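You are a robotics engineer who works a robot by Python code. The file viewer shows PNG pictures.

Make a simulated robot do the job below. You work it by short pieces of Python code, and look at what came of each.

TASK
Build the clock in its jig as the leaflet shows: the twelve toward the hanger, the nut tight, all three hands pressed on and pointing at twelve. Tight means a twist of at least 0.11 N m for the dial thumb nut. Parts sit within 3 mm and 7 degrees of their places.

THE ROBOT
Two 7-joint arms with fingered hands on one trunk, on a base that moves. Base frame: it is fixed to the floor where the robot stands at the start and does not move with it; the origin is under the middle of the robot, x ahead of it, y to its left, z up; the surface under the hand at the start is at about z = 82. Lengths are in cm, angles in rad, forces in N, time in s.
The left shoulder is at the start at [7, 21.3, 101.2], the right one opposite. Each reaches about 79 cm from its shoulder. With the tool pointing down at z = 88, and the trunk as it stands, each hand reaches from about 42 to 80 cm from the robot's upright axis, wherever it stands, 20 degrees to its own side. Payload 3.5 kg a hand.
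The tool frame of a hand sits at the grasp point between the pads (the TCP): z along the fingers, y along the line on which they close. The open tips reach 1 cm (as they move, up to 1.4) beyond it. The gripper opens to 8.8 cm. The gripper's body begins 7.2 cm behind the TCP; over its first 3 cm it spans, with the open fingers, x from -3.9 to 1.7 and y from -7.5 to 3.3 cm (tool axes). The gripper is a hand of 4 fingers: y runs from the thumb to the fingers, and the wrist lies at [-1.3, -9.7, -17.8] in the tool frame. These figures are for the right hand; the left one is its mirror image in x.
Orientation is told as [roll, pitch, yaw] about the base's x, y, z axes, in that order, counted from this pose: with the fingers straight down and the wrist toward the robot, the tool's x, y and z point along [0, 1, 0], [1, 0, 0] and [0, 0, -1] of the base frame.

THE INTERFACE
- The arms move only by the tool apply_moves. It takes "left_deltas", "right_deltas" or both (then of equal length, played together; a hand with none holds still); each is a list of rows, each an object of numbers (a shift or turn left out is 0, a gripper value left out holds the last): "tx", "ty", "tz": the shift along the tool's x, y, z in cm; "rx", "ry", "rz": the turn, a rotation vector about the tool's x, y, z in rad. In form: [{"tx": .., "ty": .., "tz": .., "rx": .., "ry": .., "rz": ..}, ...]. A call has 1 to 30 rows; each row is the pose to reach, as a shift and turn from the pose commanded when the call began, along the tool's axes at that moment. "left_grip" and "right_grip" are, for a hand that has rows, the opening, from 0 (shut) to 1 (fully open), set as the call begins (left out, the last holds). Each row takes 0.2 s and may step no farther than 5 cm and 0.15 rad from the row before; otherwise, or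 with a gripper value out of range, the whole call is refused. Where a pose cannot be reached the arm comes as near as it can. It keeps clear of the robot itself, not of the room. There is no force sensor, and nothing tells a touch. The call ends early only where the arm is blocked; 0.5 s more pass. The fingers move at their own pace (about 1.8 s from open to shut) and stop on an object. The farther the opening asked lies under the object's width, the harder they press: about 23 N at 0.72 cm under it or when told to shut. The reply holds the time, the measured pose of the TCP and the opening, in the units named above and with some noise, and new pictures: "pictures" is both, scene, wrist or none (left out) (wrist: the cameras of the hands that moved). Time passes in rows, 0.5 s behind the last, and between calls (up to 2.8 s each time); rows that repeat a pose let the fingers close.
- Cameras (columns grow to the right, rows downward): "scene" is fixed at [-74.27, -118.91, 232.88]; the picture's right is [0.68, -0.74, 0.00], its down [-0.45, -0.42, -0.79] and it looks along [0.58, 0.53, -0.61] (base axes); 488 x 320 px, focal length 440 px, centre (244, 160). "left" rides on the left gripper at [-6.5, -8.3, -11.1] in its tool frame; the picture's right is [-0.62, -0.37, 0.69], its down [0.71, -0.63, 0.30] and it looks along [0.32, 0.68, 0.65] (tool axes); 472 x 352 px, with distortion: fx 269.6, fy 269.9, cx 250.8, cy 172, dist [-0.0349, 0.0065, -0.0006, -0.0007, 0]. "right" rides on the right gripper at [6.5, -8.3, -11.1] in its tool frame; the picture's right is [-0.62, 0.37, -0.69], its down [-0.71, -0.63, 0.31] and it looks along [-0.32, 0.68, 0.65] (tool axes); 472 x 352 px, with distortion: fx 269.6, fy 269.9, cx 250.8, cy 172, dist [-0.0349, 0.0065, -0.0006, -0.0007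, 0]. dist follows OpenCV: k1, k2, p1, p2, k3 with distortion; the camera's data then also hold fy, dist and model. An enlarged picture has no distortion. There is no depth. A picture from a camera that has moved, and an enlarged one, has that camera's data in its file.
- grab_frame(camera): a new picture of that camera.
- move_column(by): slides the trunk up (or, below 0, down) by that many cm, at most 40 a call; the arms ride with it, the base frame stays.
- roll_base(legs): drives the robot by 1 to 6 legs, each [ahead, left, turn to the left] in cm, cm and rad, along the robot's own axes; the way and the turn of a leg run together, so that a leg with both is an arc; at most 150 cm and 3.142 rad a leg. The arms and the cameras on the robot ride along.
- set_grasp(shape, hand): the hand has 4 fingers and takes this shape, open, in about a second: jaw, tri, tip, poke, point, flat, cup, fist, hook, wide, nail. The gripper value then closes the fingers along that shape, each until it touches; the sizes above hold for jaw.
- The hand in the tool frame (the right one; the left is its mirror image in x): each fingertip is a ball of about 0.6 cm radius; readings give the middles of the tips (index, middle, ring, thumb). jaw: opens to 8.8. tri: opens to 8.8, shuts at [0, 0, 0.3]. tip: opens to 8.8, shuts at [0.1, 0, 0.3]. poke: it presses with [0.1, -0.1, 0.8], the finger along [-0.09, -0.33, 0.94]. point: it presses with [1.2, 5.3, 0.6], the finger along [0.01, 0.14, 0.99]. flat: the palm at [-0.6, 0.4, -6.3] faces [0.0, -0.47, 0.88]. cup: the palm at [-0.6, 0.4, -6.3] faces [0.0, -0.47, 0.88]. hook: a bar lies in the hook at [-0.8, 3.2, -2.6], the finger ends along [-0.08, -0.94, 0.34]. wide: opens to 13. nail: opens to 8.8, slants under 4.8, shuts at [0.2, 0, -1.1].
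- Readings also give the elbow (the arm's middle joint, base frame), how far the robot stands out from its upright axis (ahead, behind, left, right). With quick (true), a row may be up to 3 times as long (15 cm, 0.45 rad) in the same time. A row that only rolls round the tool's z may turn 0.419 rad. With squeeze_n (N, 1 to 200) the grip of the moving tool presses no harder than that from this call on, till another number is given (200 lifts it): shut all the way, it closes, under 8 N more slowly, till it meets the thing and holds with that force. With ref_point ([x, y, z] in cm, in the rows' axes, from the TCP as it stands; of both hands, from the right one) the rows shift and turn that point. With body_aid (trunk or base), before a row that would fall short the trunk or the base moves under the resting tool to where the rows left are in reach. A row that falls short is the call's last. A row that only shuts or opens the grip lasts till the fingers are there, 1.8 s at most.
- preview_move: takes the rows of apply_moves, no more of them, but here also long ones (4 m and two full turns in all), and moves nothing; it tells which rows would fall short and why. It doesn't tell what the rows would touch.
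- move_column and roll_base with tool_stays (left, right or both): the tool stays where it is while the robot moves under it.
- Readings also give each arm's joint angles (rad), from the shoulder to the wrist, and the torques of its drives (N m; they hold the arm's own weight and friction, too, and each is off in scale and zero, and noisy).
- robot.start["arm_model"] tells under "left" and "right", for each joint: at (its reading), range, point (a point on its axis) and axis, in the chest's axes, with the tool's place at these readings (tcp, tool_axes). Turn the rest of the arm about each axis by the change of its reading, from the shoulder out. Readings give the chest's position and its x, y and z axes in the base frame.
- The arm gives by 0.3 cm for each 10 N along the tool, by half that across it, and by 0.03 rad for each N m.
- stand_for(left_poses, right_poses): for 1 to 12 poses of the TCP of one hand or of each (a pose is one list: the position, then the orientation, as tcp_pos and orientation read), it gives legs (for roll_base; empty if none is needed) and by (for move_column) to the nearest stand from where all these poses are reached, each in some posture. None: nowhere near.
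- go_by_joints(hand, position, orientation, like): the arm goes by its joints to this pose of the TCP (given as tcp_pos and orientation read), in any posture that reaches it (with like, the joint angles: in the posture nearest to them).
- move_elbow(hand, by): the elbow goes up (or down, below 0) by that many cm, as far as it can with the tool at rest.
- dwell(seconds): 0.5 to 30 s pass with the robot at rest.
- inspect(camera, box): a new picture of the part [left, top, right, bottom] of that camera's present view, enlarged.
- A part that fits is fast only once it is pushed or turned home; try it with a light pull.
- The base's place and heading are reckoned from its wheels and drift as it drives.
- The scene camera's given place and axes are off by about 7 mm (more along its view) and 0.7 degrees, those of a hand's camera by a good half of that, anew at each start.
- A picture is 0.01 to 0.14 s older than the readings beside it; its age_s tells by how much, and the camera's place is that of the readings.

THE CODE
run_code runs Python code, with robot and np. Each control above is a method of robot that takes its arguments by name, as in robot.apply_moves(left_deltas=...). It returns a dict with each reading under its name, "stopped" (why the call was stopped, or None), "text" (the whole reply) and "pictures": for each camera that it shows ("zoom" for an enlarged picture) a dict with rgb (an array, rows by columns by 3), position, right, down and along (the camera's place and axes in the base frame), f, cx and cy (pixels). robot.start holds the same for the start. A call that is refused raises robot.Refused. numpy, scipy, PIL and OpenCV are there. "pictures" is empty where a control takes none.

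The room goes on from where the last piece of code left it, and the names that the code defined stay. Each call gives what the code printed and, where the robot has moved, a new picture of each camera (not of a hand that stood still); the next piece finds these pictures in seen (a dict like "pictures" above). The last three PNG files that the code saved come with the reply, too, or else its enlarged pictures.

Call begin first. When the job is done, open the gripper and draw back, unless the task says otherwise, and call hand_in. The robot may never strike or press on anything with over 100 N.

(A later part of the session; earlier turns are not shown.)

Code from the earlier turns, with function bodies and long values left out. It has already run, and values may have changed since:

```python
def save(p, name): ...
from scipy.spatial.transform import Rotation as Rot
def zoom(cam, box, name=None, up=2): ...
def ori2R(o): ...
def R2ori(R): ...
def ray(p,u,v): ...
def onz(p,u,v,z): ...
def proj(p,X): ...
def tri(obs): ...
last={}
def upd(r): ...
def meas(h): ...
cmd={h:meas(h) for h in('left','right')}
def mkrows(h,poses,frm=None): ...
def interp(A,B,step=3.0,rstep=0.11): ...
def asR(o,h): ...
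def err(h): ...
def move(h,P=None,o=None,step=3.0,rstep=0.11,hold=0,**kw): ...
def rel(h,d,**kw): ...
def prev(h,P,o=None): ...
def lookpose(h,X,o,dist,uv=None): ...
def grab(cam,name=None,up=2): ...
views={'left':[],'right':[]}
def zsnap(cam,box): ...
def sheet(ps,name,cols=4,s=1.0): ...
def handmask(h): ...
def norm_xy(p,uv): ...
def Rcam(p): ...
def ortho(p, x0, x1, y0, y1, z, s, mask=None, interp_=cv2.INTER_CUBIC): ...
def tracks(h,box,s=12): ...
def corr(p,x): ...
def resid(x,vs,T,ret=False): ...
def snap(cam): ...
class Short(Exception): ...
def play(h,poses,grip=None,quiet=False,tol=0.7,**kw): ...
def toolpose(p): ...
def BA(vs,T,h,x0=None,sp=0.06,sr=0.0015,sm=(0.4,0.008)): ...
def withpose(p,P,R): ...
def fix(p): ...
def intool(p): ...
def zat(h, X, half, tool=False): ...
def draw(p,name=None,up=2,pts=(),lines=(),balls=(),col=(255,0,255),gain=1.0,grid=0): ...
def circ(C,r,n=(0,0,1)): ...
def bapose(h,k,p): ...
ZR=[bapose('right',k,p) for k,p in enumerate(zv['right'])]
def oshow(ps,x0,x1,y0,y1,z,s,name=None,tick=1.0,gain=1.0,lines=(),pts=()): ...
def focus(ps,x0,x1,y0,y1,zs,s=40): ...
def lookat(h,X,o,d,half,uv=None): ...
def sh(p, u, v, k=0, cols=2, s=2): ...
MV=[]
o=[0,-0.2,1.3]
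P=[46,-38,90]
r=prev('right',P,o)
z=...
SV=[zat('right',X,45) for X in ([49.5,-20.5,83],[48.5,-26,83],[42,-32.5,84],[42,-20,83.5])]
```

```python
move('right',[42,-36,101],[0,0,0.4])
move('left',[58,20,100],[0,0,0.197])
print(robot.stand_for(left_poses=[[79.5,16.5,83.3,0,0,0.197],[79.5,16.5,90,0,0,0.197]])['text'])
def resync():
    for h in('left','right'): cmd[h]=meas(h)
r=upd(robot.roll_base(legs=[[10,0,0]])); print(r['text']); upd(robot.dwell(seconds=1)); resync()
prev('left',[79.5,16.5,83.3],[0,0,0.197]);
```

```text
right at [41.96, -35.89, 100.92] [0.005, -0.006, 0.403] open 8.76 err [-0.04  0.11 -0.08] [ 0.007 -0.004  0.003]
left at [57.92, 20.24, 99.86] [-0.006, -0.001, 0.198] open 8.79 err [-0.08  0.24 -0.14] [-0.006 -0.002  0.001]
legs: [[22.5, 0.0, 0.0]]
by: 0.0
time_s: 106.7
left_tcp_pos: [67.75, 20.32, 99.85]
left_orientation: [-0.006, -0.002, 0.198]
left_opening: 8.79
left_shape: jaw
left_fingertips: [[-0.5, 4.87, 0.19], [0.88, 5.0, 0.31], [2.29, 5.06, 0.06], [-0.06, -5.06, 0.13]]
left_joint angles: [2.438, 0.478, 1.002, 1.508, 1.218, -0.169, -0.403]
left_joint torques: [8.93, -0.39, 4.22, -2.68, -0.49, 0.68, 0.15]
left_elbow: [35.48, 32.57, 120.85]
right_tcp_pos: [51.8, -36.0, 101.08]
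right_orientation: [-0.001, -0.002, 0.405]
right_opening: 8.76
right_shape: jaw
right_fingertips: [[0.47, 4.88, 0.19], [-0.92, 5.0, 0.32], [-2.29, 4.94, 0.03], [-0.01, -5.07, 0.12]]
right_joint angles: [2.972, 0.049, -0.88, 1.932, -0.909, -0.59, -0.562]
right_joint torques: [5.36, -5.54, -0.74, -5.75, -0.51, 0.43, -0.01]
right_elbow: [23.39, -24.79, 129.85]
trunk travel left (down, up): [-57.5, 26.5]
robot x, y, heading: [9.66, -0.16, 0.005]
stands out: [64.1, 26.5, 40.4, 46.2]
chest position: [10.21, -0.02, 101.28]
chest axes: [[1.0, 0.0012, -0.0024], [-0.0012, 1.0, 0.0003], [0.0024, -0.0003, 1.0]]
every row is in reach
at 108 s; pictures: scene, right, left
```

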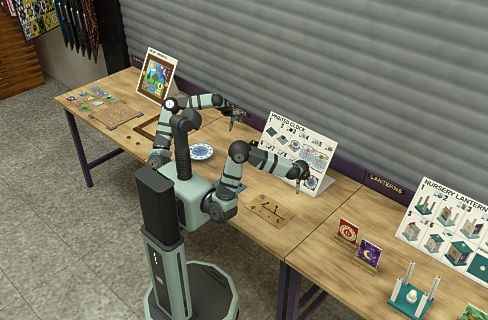

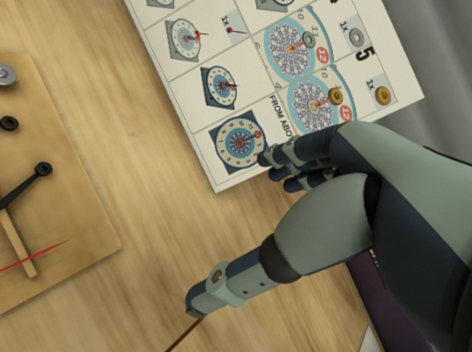

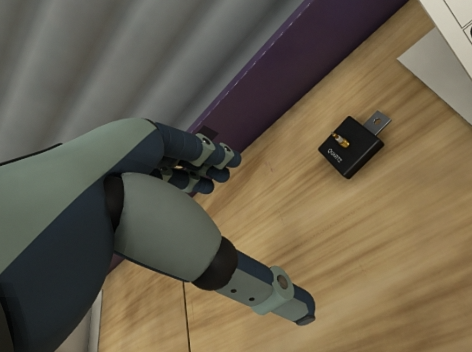

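```python
prev('left',[79.5,16.5,83.3],[0,0,-1.374]);
print(robot.stand_for(left_poses=[[79.5,16.5,83.3,0,0,-1.374],[79.5,16.5,90,0,0,-1.374]])['text'])
a=fix(views['left'][7]); b=fix(views['left'][12]); 
print(tri([(a,47,33),(b,9,70)]), tri([(a,220,128),(b,255,107)]))
p=zoom('scene',[190,85,270,145],'a.png')
```

```text
left hand would fall short: row 1 (row 1: the arm is stretched; short by 2.2 cm and 0.157 rad; no clear posture reaches the last pose from here; it does with the base 10.0 cm ahead and 0.0 to the left; it does with the tool turned by [0.105, -0.506, 0.0] rad about the base axes; with body_aid the robot looks for a place from which the rows are in reach)
legs: [[15.0, 0.0, 0.0]]
by: 10.0
(array([ 81.785,   6.766, 108.277]), [0.032, 0.032]) (array([65.62 ,  5.874, 83.646]), [0.669, 0.669])
at 108 s; pictures: scene, a.png
```

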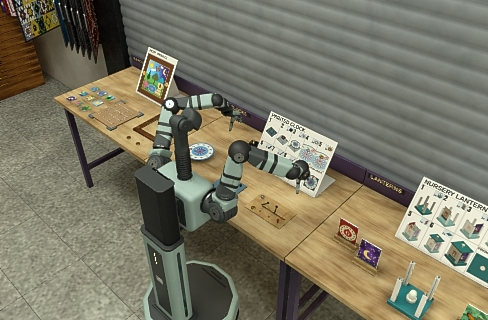

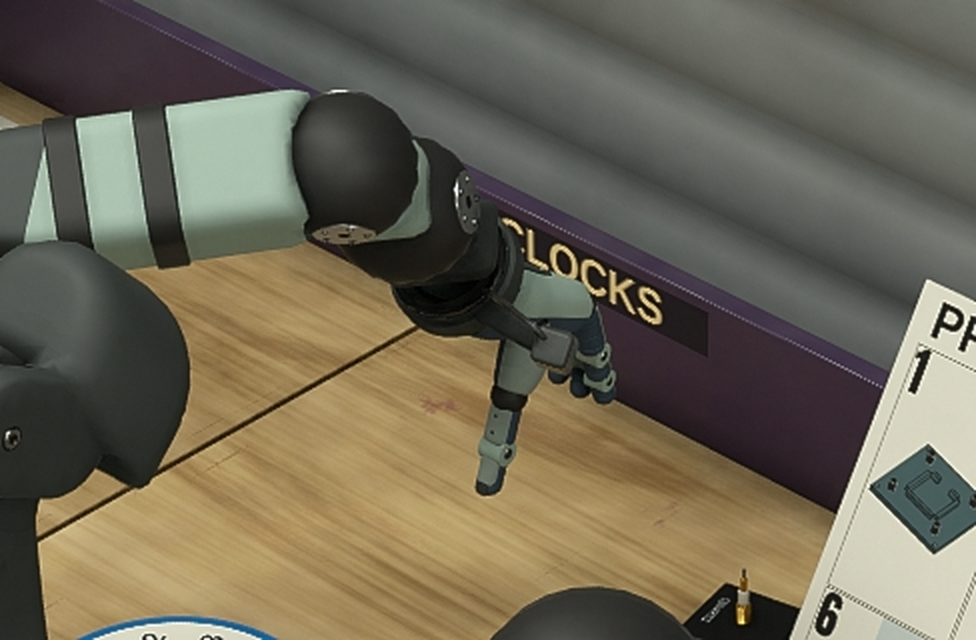

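```python
r=upd(robot.roll_base(legs=[[9,0,0]])); print(r['stopped'],last['robot x, y, heading']); upd(robot.dwell(seconds=1)); resync()
prev('left',[79.5,16.5,83.3],[0,0,-1.374]);prev('left',[79.5,16.5,92],[0,0,-1.374]);
def prevpath(h,poses):
    r=robot.preview_move(**{h+'_deltas':mkrows(h,[(np.array(P,float),asR(o,h)) for P,o in poses])}); print(r['text'].split('\n')[0]); return 'every row' in r['text']
prevpath('left',[([79.5,16.5,94],[0,0,-1.374]),([79.5,16.5,83.3],[0,0,-1.374])])
```

```text
None [18.2, 0.16, -0.001]
every row is in reach
every row is in reach
every row is in reach
at 110 s; pictures: scene, right, left
```

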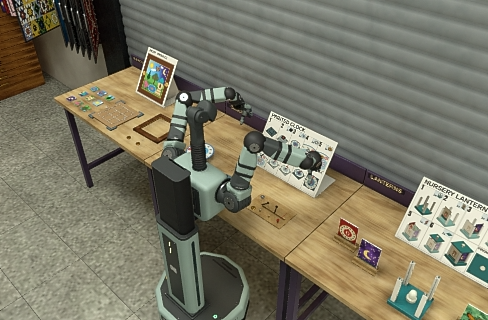

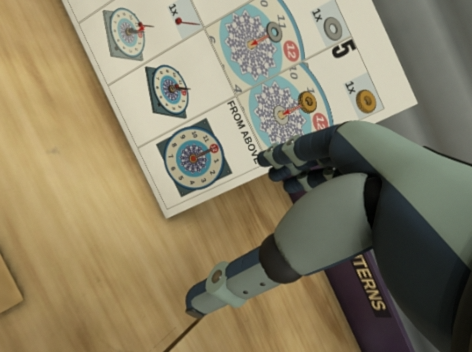

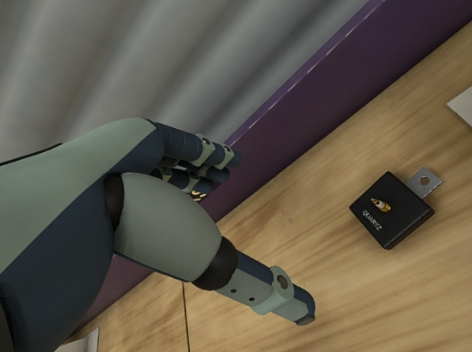

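```python
def grip(h,g,n=1,**kw):
    r=play(h,[cmd[h]]*n,grip=g,quiet=True,**kw); return r
TIPS={}
for shp in('tri','tip','nail','jaw'):
    upd(robot.set_grasp(shape=shp,hand='left'))
    for g in (1,0.8,0.63,0.4,0.27,0.2,0.13,0.0):
        grip('left',g,2); TIPS[shp,g]=np.array(last['left_fingertips']); print(shp,g,last['left_opening'],last['left_fingertips'])
grip('left',1)
p=zoom('right',[130,0,420,216],'a.png')
```

```text
tri 1 8.64 [[-0.75, 4.92, 0.23], [0.69, 4.97, 0.29], [2.12, -0.52, -4.57], [-0.06, -5.06, 0.13]]
tri 0.8 7.17 [[-0.72, 4.11, 0.39], [0.62, 4.09, 0.32], [2.08, -0.62, -4.69], [0.04, -4.21, 0.23]]
tri 0.63 5.59 [[-0.65, 3.4, 0.41], [0.71, 3.28, 0.32], [2.14, -0.59, -4.65], [0.01, -3.39, 0.34]]
tri 0.4 3.47 [[-0.7, 2.31, 0.34], [0.66, 2.47, 0.4], [2.09, -0.6, -4.74], [0.05, -2.46, 0.35]]
tri 0.27 2.51 [[-0.65, 1.74, 0.3], [0.77, 1.79, 0.41], [2.09, -0.6, -4.74], [-0.06, -1.92, 0.17]]
tri 0.2 1.69 [[-0.66, 1.52, 0.32], [0.66, 1.52, 0.32], [2.09, -0.6, -4.74], [0.07, -1.49, 0.11]]
tri 0.13 1.12 [[-0.73, 1.24, 0.28], [0.74, 1.16, 0.25], [2.15, -0.64, -4.62], [-0.05, -1.12, 0.18]]
tri 0.0 0.01 [[-0.47, 0.17, 0.23], [0.75, -0.05, 0.19], [2.1, -0.6, -4.92], [0.14, 0.0, 0.13]]
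tip 1 7.92 [[0.01, 4.64, 0.31], [0.79, -0.24, -4.0], [2.09, -0.64, -4.69], [0.01, -4.97, 0.11]]
tip 0.8 7.0 [[0.02, 4.04, 0.35], [0.72, -0.26, -3.93], [2.01, -0.7, -4.6], [0.01, -4.1, 0.3]]
tip 0.63 5.61 [[0.03, 3.3, 0.31], [0.82, -0.3, -3.9], [2.01, -0.7, -4.6], [0.04, -3.51, 0.4]]
tip 0.4 3.42 [[0.02, 2.48, 0.32], [0.69, -0.3, -4.03], [2.12, -0.56, -4.65], [-0.01, -2.32, 0.23]]
tip 0.27 2.19 [[-0.08, 1.43, 0.15], [0.73, -0.32, -4.07], [2.12, -0.65, -4.77], [-0.02, -1.27, 0.27]]
tip 0.2 1.83 [[-0.08, 1.21, 0.29], [0.81, -0.34, -4.0], [2.06, -0.6, -4.69], [-0.02, -1.27, 0.27]]
tip 0.13 0.94 [[-0.05, 1.04, 0.23], [0.69, -0.23, -3.88], [2.07, -0.64, -4.57], [0.0, -1.11, 0.27]]
tip 0.0 0.0 [[-0.36, -0.7, -0.13], [0.75, -0.27, -4.36], [2.05, -0.62, -4.8], [0.54, 0.29, -0.1]]
nail 1 7.84 [[0.08, 4.95, 0.16], [0.66, -0.26, -3.81], [2.18, -0.55, -4.72], [0.01, -5.06, 0.15]]
nail 0.8 7.19 [[0.01, 3.62, 0.39], [0.73, -0.26, -4.02], [2.18, -0.55, -4.72], [0.03, -3.56, 0.42]]
nail 0.63 5.67 [[-0.12, 2.34, -0.59], [0.7, -0.26, -4.2], [2.14, -0.57, -4.89], [0.02, -2.42, -0.64]]
nail 0.4 3.43 [[-0.18, 2.25, -1.11], [0.75, -0.4, -4.07], [2.05, -0.58, -4.72], [-0.08, -2.28, -1.21]]
nail 0.27 2.43 [[-0.26, 1.86, -1.0], [0.65, -0.34, -3.9], [2.14, -0.66, -4.62], [-0.08, -1.89, -1.15]]
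nail 0.2 1.81 [[-0.16, 1.45, -1.11], [0.76, -0.27, -3.99], [2.14, -0.66, -4.62], [-0.16, -1.53, -1.11]]
nail 0.13 1.04 [[-0.16, 1.19, -1.0], [0.76, -0.27, -3.99], [2.14, -0.66, -4.62], [-0.26, -1.23, -1.14]]
nail 0.0 0.0 [[-0.36, 0.3, -1.03], [0.62, -0.27, -4.13], [2.06, -0.61, -4.9], [-0.22, -0.48, -1.24]]
jaw 1 8.23 [[-0.47, 4.77, 0.32], [0.9, 5.03, 0.36], [2.26, 5.11, 0.03], [0.03, -4.91, 0.06]]
jaw 0.8 7.33 [[-0.54, 3.88, 0.47], [0.92, 4.1, 0.37], [2.28, 4.2, -0.02], [-0.02, -4.21, 0.15]]
jaw 0.63 5.65 [[-0.45, 3.41, 0.42], [0.9, 3.32, 0.35], [2.31, 3.31, -0.06], [-0.02, -3.41, 0.28]]
jaw 0.4 3.55 [[-0.55, 2.26, 0.3], [0.85, 2.42, 0.27], [2.26, 2.34, -0.06], [0.02, -2.39, 0.3]]
jaw 0.27 2.25 [[-0.49, 1.76, 0.4], [0.92, 1.75, 0.37], [2.24, 1.79, 0.0], [0.01, -1.8, 0.33]]
jaw 0.2 1.91 [[-0.49, 1.59, 0.3], [0.97, 1.5, 0.28], [2.25, 1.49, 0.02], [-0.03, -1.55, 0.22]]
jaw 0.13 1.14 [[-0.47, 1.14, 0.33], [0.81, 1.22, 0.31], [2.27, 1.19, 0.02], [-0.03, -1.13, 0.15]]
jaw 0.0 0.0 [[-0.6, 0.19, 0.25], [0.79, 0.21, 0.27], [2.3, 0.18, -0.07], [0.11, 0.21, -0.05]]
at 158 s; pictures: scene, left, a.png
```

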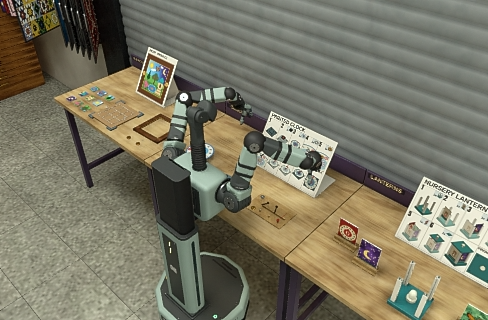

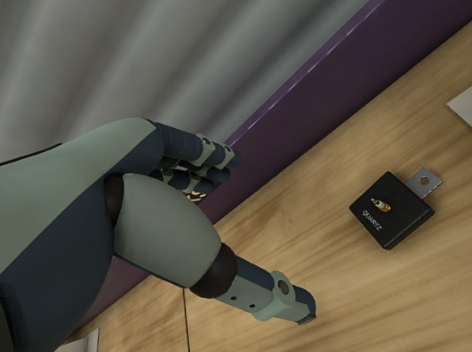

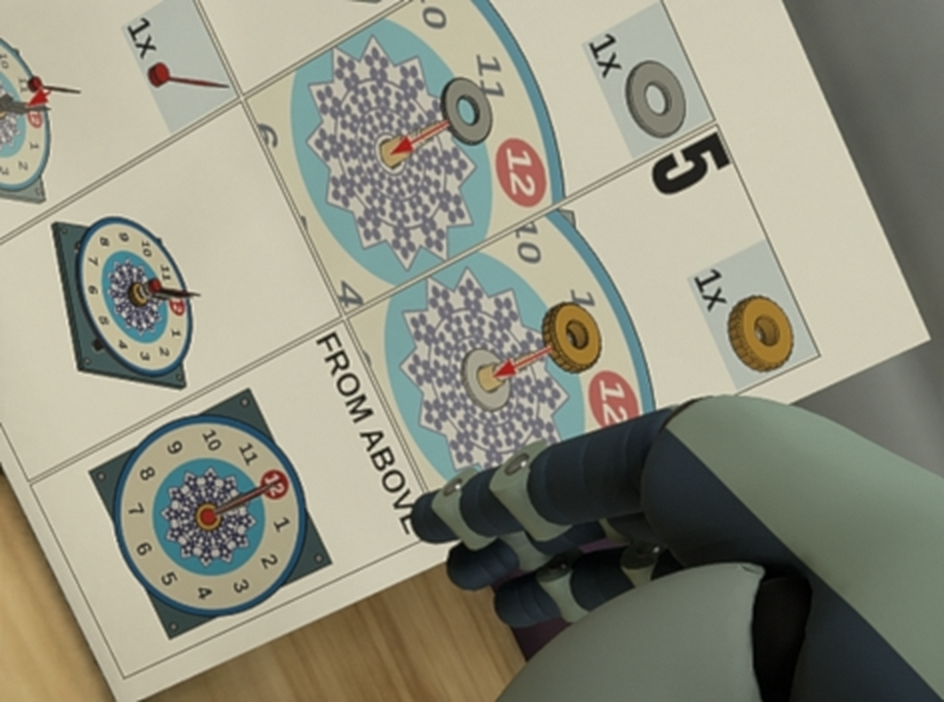

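```python
upd(robot.set_grasp(shape='tri',hand='left'))
move('left',[79.5,18,96],[0,0,-1.374],hold=1)
m1=zat('left',[79.5,16,83.5],70)
move('left',[79.5,16.5,89],[0,0,-1.374],hold=2)
m2=zat('left',[79.5,16,83.5],90)
def Rz(a): return Rot.from_euler('z',a).as_matrix()
def movlines(C,R):
    # C: middle of the bottom face, R: x toward the hanger
    sq=np.array([[2.8,2.8,0],[2.8,-2.8,0],[-2.8,-2.8,0],[-2.8,2.8,0],[2.8,2.8,0]])
    Ls=[sq,sq+[0,0,1.6],np.array([[0,0,1.6],[0,0,4.95]]),np.array([[2.8,1.05,.25],[5.25,1.05,.25],[5.25,-1.05,.25],[2.8,-1.05,.25]]),circ([0,0,1.6],0.4),circ([4.2,0,.25],0.4)]
    return [np.array(C)+l@R.T for l in Ls]
sheet([draw(p,gain=1.6,lines=movlines([79.47,16.53,82.05],Rz(-1.374))) for p in(m1,m2)],'a.png',cols=2)
```

```text
left at [79.53, 17.93, 96.0] [0.0, 0.003, -1.375] open 8.05 err [ 0.03 -0.07  0.  ] [ 0.003  0.001 -0.001]
left at [79.29, 16.5, 88.87] [0.0, 0.003, -1.375] open 8.05 err [-0.21  0.   -0.13] [ 0.003  0.001 -0.001]
at 166 s; pictures: scene, left, a.png
```

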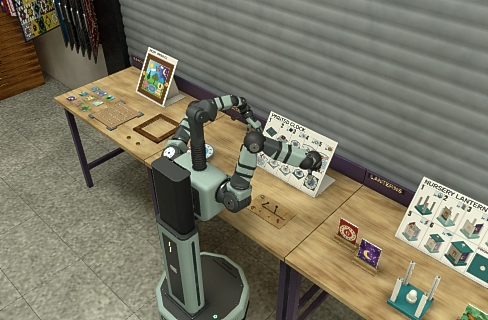

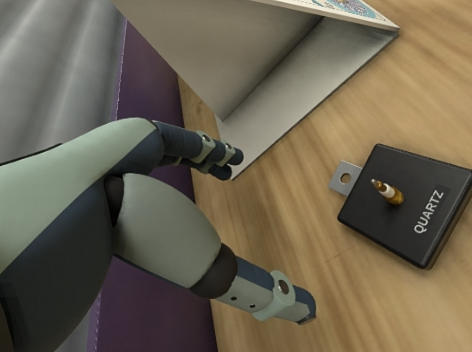

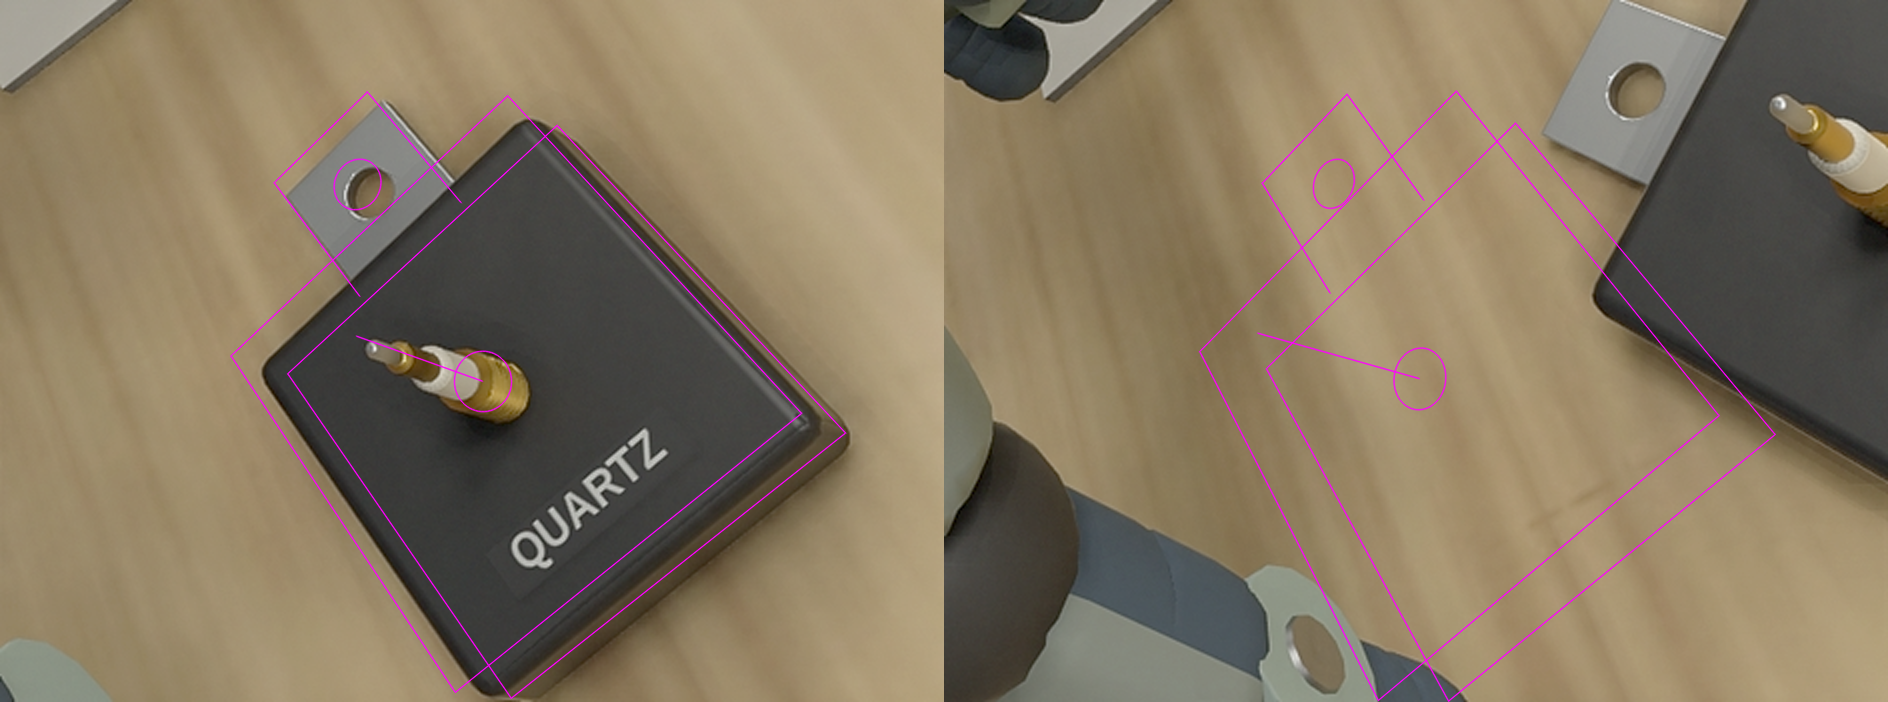

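```python
f=fix(snap('left'))
print(last['left_tcp_pos'],last['left_orientation'],last['left_elbow'],last['left_joint angles'],last['robot x, y, heading'],last['chest position'])
ims=[oshow(p,66,92,2,26,82.05,22,tick=2,gain=1.4) for p in (MV[0],m1,m2,f)]
sheet(ims,'a.png',cols=2,s=1.3)
p=zoom('scene',[190,85,300,165],'b.png')
```

```text
[79.31, 16.52, 88.88] [0.0, 0.003, -1.375] [50.61, 31.81, 113.05] [2.087, 0.433, 0.766, 1.049, 0.456, -1.03, -1.759] [18.2, 0.16, -0.001] [18.81, -0.05, 101.25]
at 170 s; pictures: scene, a.png, b.png
```

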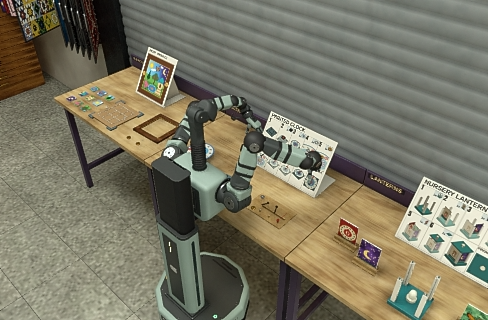

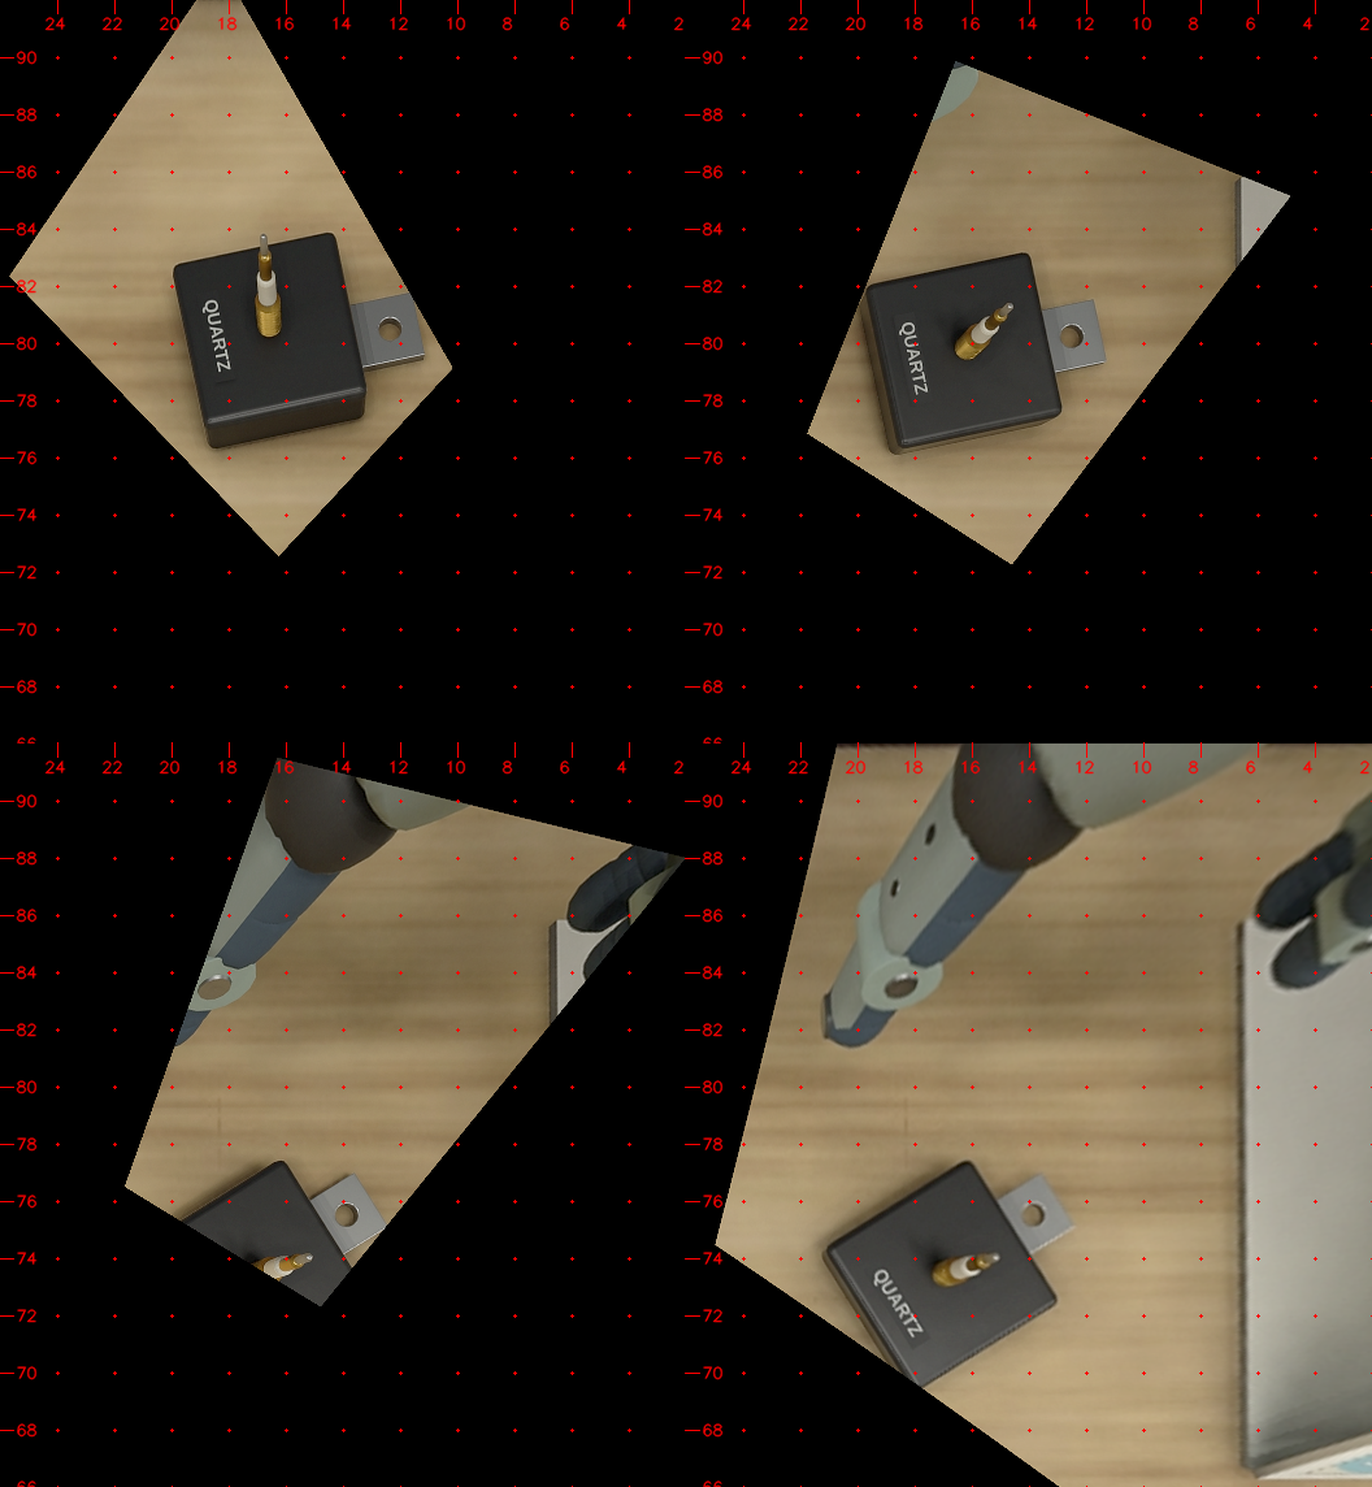

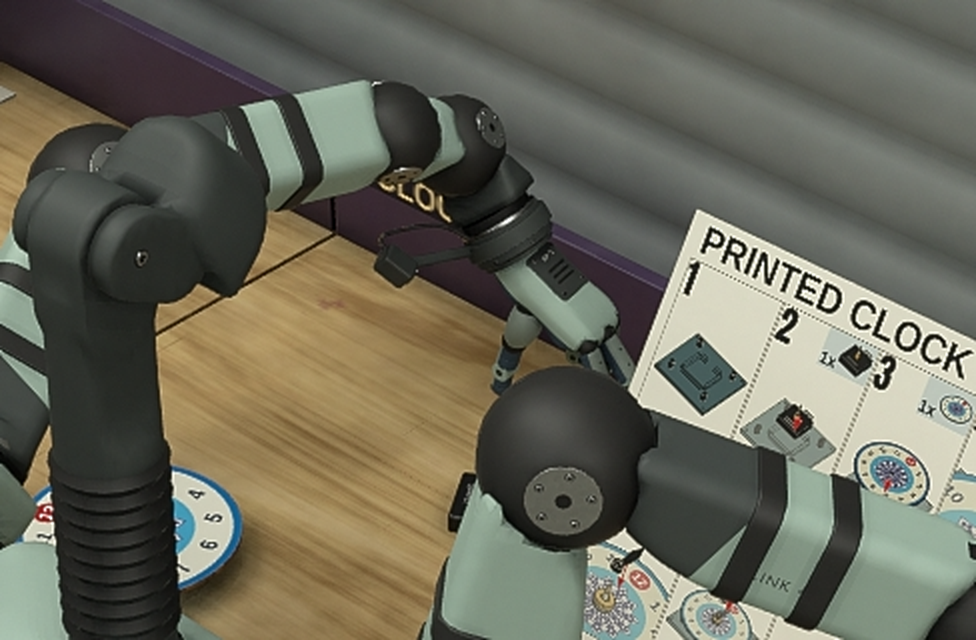

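```python
m3=zat('left',[73.3,17,83.5],90)
draw(m3,'a.png',gain=1.6,lines=movlines([73.3,17.3,82.05],Rz(-1.02)))
oshow(m3,68,79,11,23,83.65,80,'b.png',gain=1.6);
```

```text
at 172 s; pictures: a.png, b.png
```

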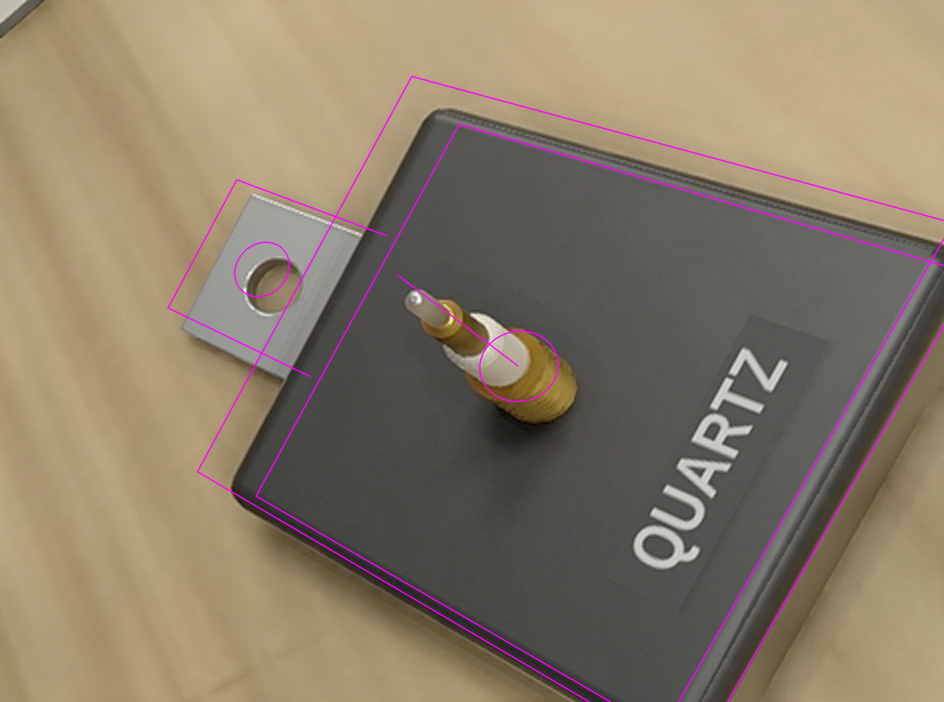

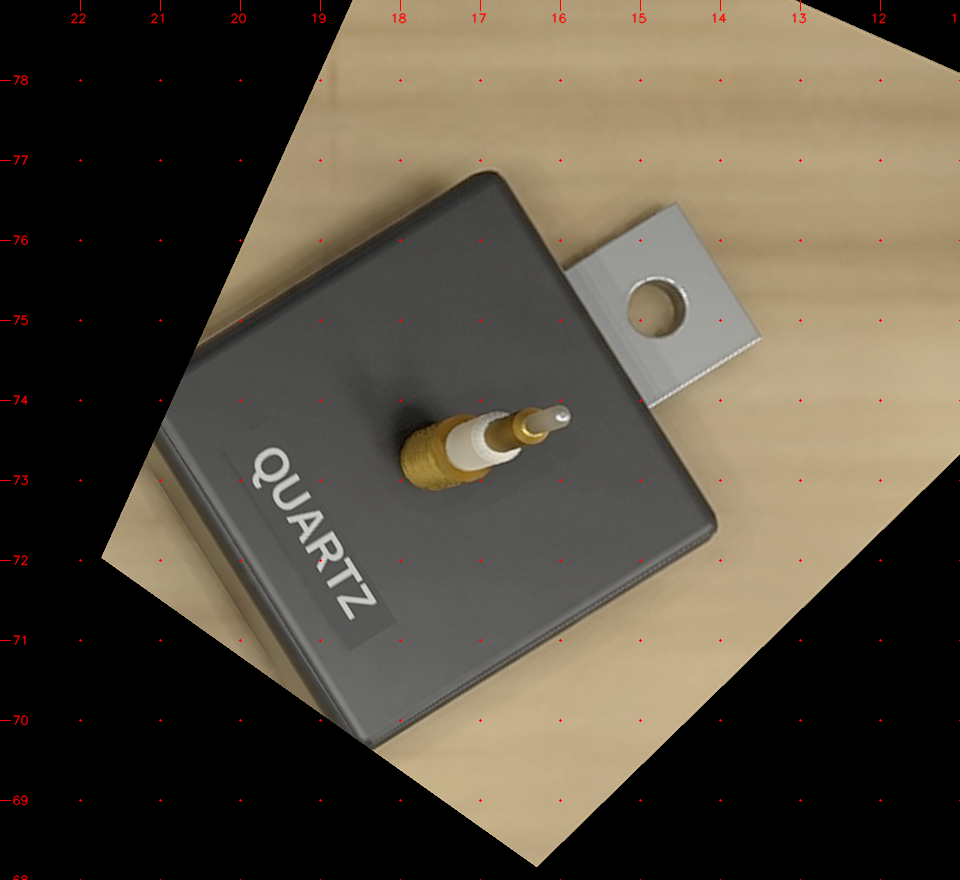

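```python
def movlines(C,R,a=2.75):
    sq=np.array([[a,a,0],[a,-a,0],[-a,-a,0],[-a,a,0],[a,a,0]])
    Ls=[sq,sq+[0,0,1.6],np.array([[0,0,1.6],[0,0,4.95]]),np.array([[2.8,1.0,.25],[5.2,1.0,.25],[5.2,-1.0,.25],[2.8,-1.0,.25]]),circ([0,0,1.6],0.4),circ([4.2,0,.25],0.4)]
    return [np.array(C)+l@R.T for l in Ls]
rel('left',[0,0,2],step=1)
move('left',[73.3,17.6,91],[0,0,-1.01],step=1.5)
move('left',[73.3,17.6,87.5],step=0.7,hold=2)
m4=zat('left',[73.3,17.6,83.5],110)
draw(m4,'a.png',gain=1.6,lines=movlines([73.27,17.6,82.05],Rz(-1.01)));
```

```text
left at [79.48, 16.47, 90.93] [0.002, 0.003, -1.375] open 8.05 err [-0.02 -0.03 -0.07] [ 0.003 -0.001 -0.001]
left at [73.37, 17.67, 90.86] [0.001, -0.001, -1.009] open 8.05 err [ 0.07  0.07 -0.14] [-0.    -0.001  0.001]
left at [73.16, 17.65, 87.39] [0.001, -0.001, -1.009] open 8.05 err [-0.14  0.05 -0.11] [-0.    -0.001  0.001]
at 178 s; pictures: scene, left, a.png
```

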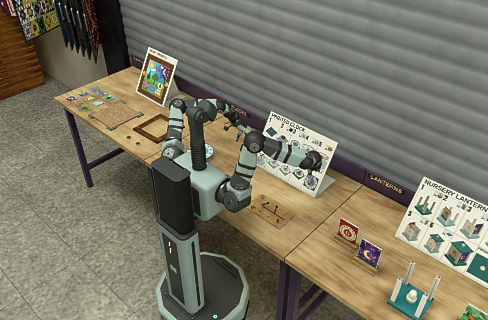

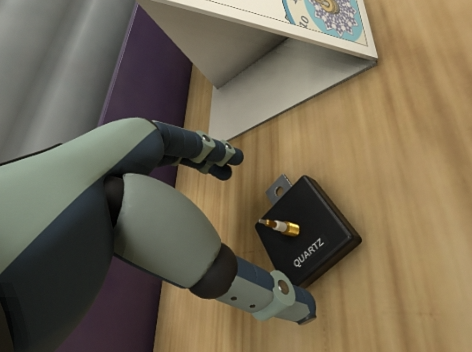

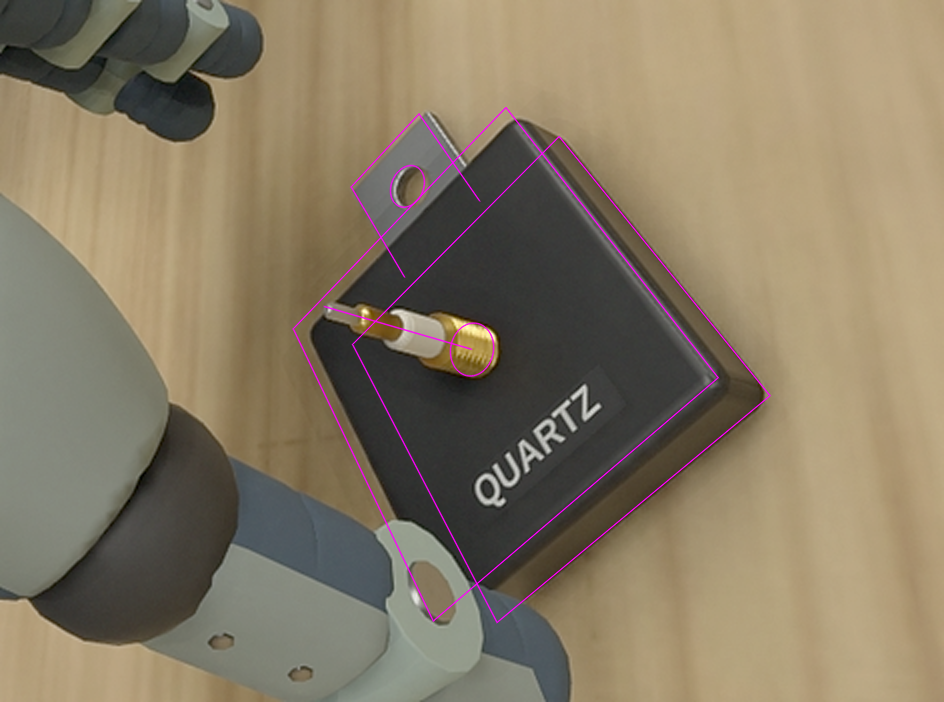

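```python
move('left',[73.33,17.57,83.6],step=0.6,hold=2,grip=0.85)
m5=zat('left',[73.3,17.6,83.5],120)
a=draw(m5,gain=1.6,lines=movlines([73.27,17.6,82.05],Rz(-1.01)))
grip('left',0.0,3,squeeze_n=12); upd(robot.dwell(seconds=1)); print(last['left_opening'],last['left_fingertips'],err('left'))
m6=zat('left',[73.3,17.6,83.5],120)
sheet([a,draw(m6,gain=1.6,lines=movlines([73.27,17.6,82.05],Rz(-1.01)))],'a.png',cols=2)
```

```text
left at [73.17, 17.57, 83.5] [0.001, -0.003, -1.012] open 7.5 err [-0.16  0.   -0.1 ] [-0.002 -0.002 -0.002]
5.17 [[-0.66, 3.21, 0.39], [0.66, 3.14, 0.37], [2.07, -0.49, -5.44], [0.06, -3.19, 0.29]] (array([-0.16,  0.  , -0.07]), array([-0.001, -0.003, -0.002]))
at 185 s; pictures: scene, left, a.png
```

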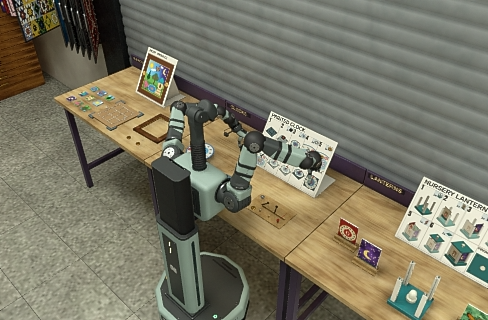

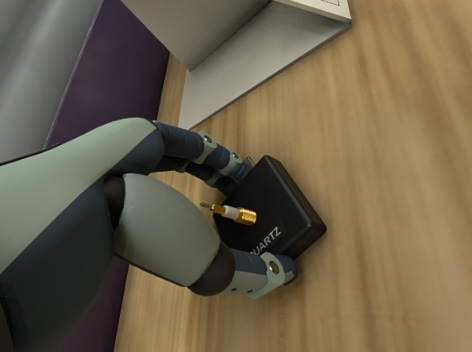

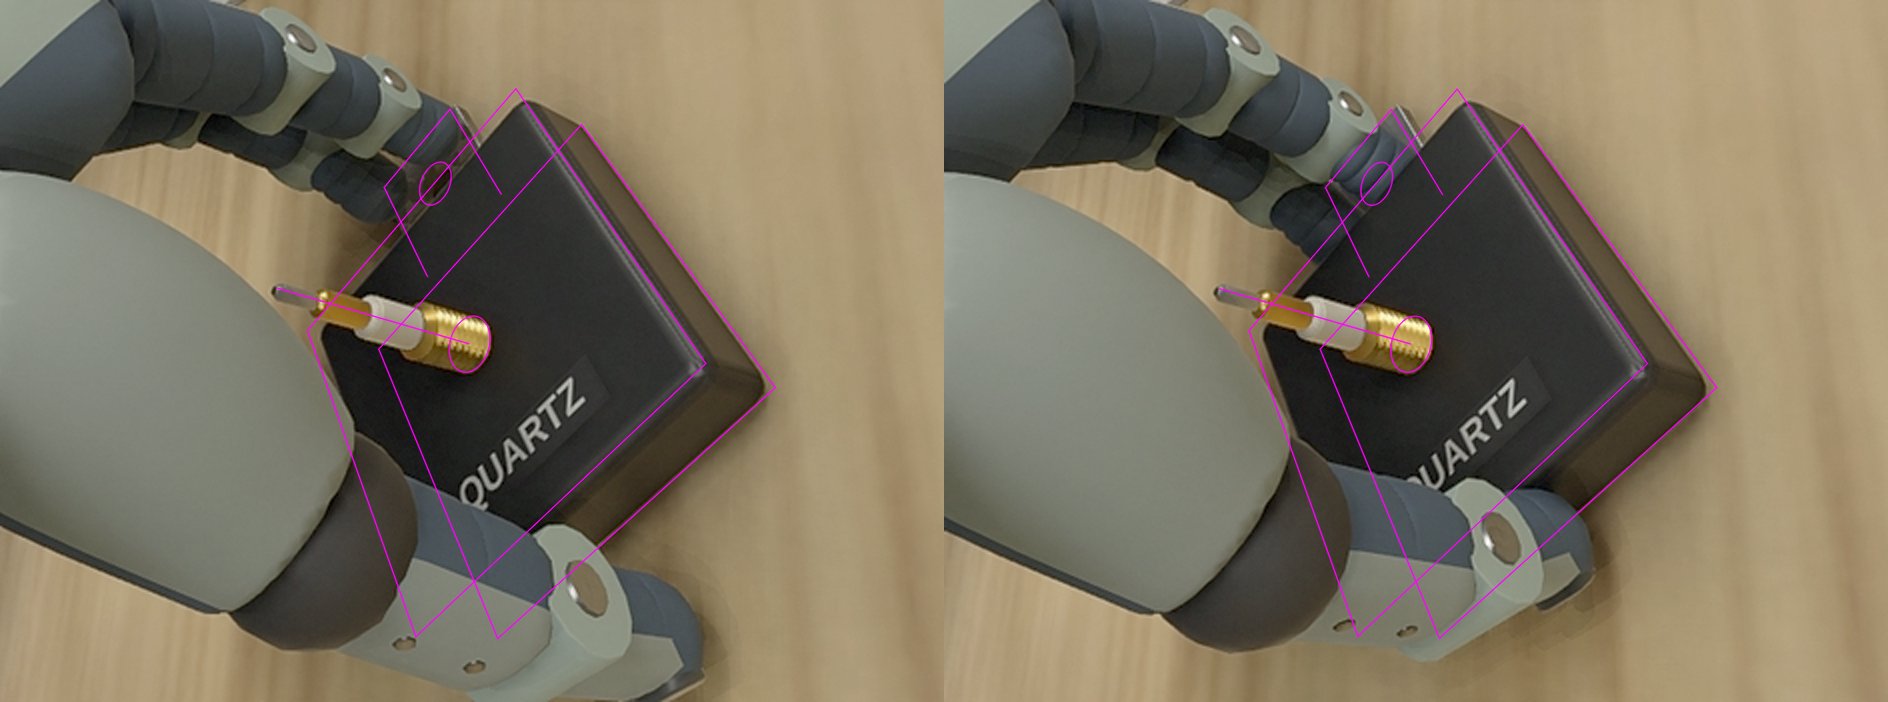

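```python
P,R=m6['tool']; OBJ=(R.T@(np.array([73.27,17.6,82.05])-P), R.T@Rz(-1.01)); print(OBJ)
rel('left',[0,0,3],step=0.8)
rel('left',[-3,1,10],step=2)
move('left',[68,20,97],[0,0,0],step=2,rstep=0.08)
z=intool(zat('left',[0,0,0],120,tool=True)); draw(z,'a.png',gain=1.6,lines=movlines(*OBJ))
r=upd(robot.roll_base(legs=[[-25,0,0]])); print(r['stopped'],last['robot x, y, heading']); upd(robot.dwell(seconds=1)); resync(); print(cmd)
```

```text
(array([0.045, 0.026, 1.478]), array([[ 0.001,  1.   ,  0.002],
       [ 1.   , -0.001,  0.002],
       [ 0.002,  0.002, -1.   ]]))
left at [73.38, 17.68, 86.49] [0.001, -0.001, -1.01] open 5.16 err [ 0.05  0.11 -0.11] [-0.    -0.001  0.   ]
left at [70.34, 18.66, 96.54] [0.001, -0.001, -1.01] open 5.16 err [ 0.01  0.09 -0.06] [-0.    -0.001  0.   ]
left at [67.88, 19.9, 96.94] [-0.004, 0.002, 0.002] open 5.16 err [-0.12 -0.1  -0.06] [-0.004  0.002  0.002]
None [-6.59, -0.2, 0.002]
{'left': (array([43.06, 20.14, 96.95]), array([[-0.005,  1.   , -0.002],
       [ 1.   ,  0.005, -0.002],
       [-0.002, -0.002, -1.   ]])), 'right': (array([ 36.02, -35.87, 101.07]), array([[-0.395,  0.919,  0.002],
       [ 0.919,  0.395, -0.   ],
       [-0.001,  0.002, -1.   ]]))}
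at 194 s; pictures: scene, right, left, a.png
```

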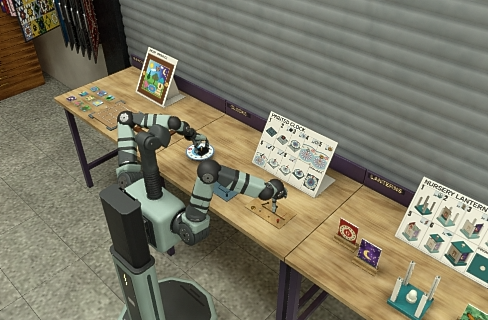

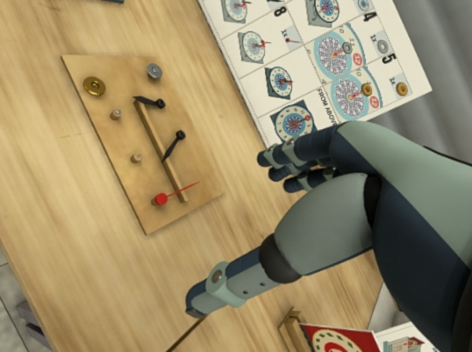

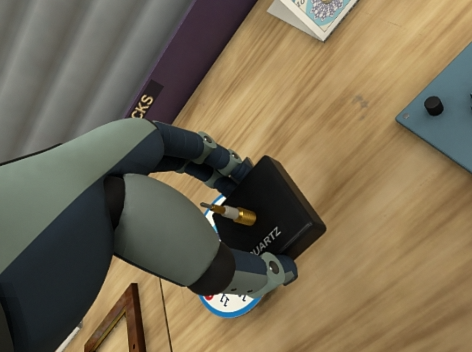

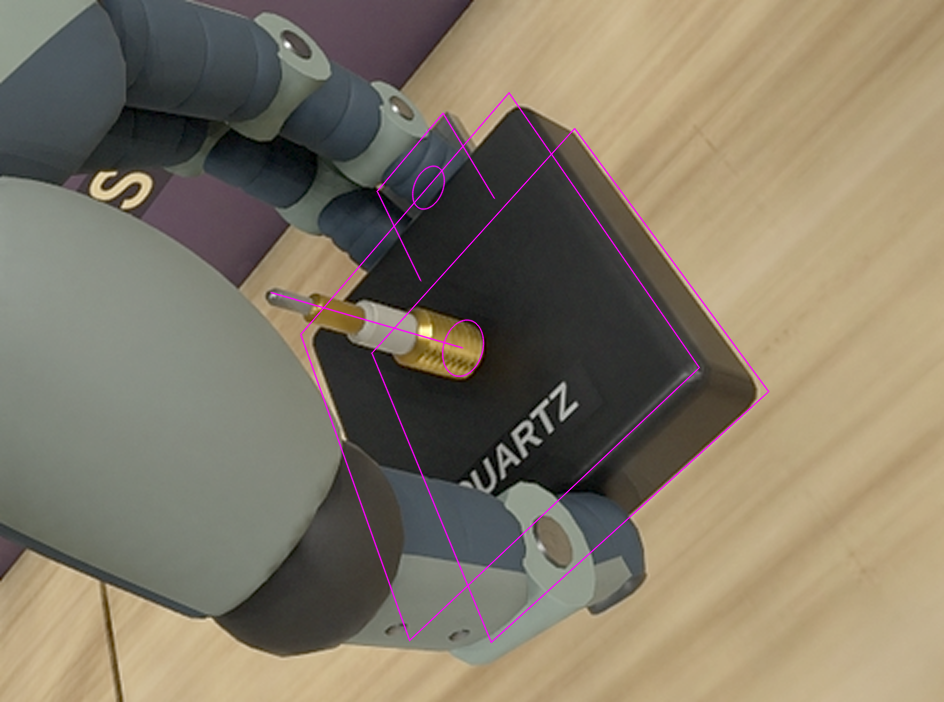

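```python
def jiglines(C,yaw=0.003):
    def rect(x0,x1,y0,y1,z): return np.array([[x0,y0,z],[x0,y1,z],[x1,y1,z],[x1,y0,z],[x0,y0,z]])
    Ls=[rect(-2.85,2.85,3.05,3.64,83.5),rect(-2.85,2.85,-3.05,-3.64,83.5),rect(-3.05,-3.64,-2.85,2.85,83.5),rect(3.05,3.64,1.25,2.85,83.5),rect(3.05,3.64,-1.25,-2.85,83.5),rect(-7.5,7.5,-7.5,7.5,82.65)]
    Ls+=[circ([a,b,84.25],0.6) for a in(-5,5) for b in(-5,5)]
    return [l@Rz(yaw).T+[C[0],C[1],0] for l in Ls]
move('left',[42.7,10,91],[0,0,0],step=2,hold=2)
j1=zat('left',[42.7,2.15,83],100)
oshow(j1,37,48.5,-3.5,8,83.5,80,'a.png',lines=jiglines([42.7,2.15]));
```

```text
left at [42.69, 10.08, 91.02] [-0.002, 0.002, 0.005] open 5.16 err [-0.01  0.08  0.02] [-0.002  0.002  0.005]
at 196 s; pictures: scene, left, a.png
```

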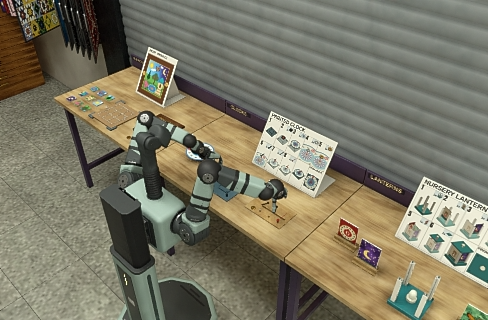

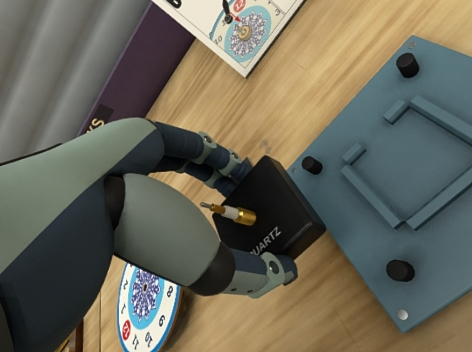

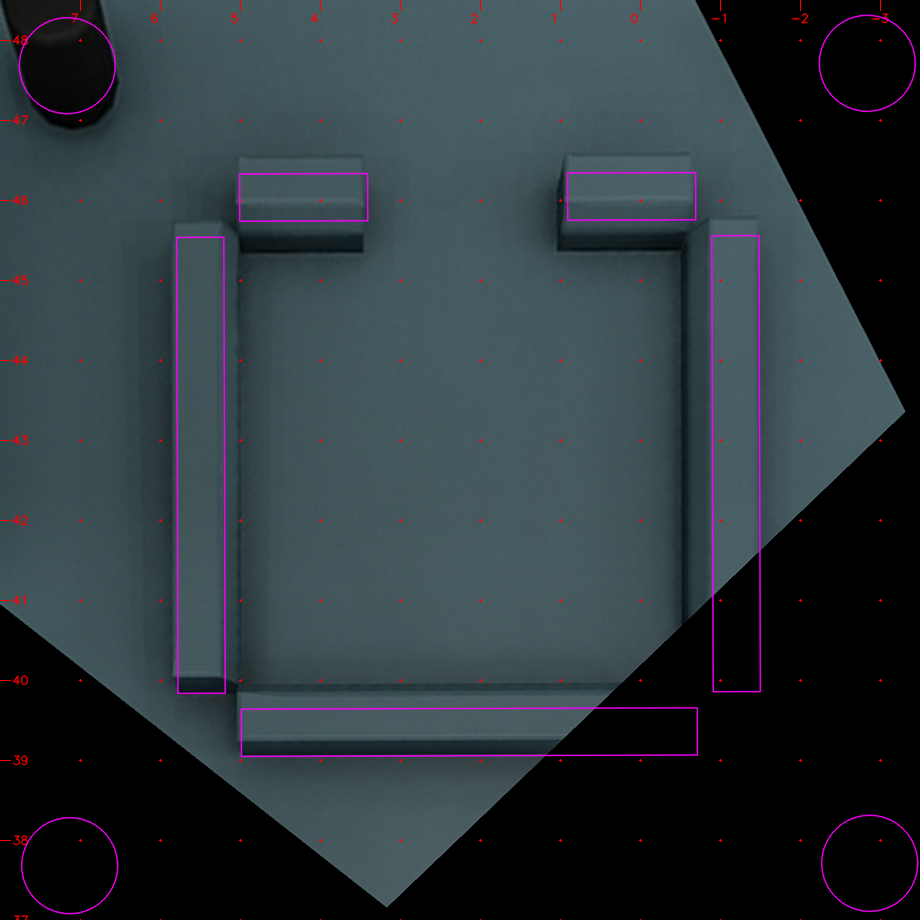

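```python
JC=np.array([42.91,2.19])
move('left',[42.88,2.12,88],[0,0,0.0],step=2)
move('left',[42.88,2.12,85.3],step=0.6,hold=3)
j2=zat('left',[42.9,2.2,83.5],130); P,R=j2['tool']; print(P,R2ori(R))
im=draw(j2,'a.png',up=3,gain=1.6,lines=jiglines(JC)+movlines(P+R@OBJ[0],R@OBJ[1]))
```

```text
left at [43.14, 2.22, 88.1] [-0.002, 0.002, 0.005] open 5.16 err [0.26 0.1  0.1 ] [-0.002  0.002  0.005]
left at [42.94, 2.37, 85.43] [-0.002, 0.002, 0.005] open 5.16 err [0.06 0.25 0.13] [-0.002  0.002  0.005]
[42.965  2.225 85.422] [-0.002  0.002  0.005]
at 200 s; pictures: scene, left, a.png
```

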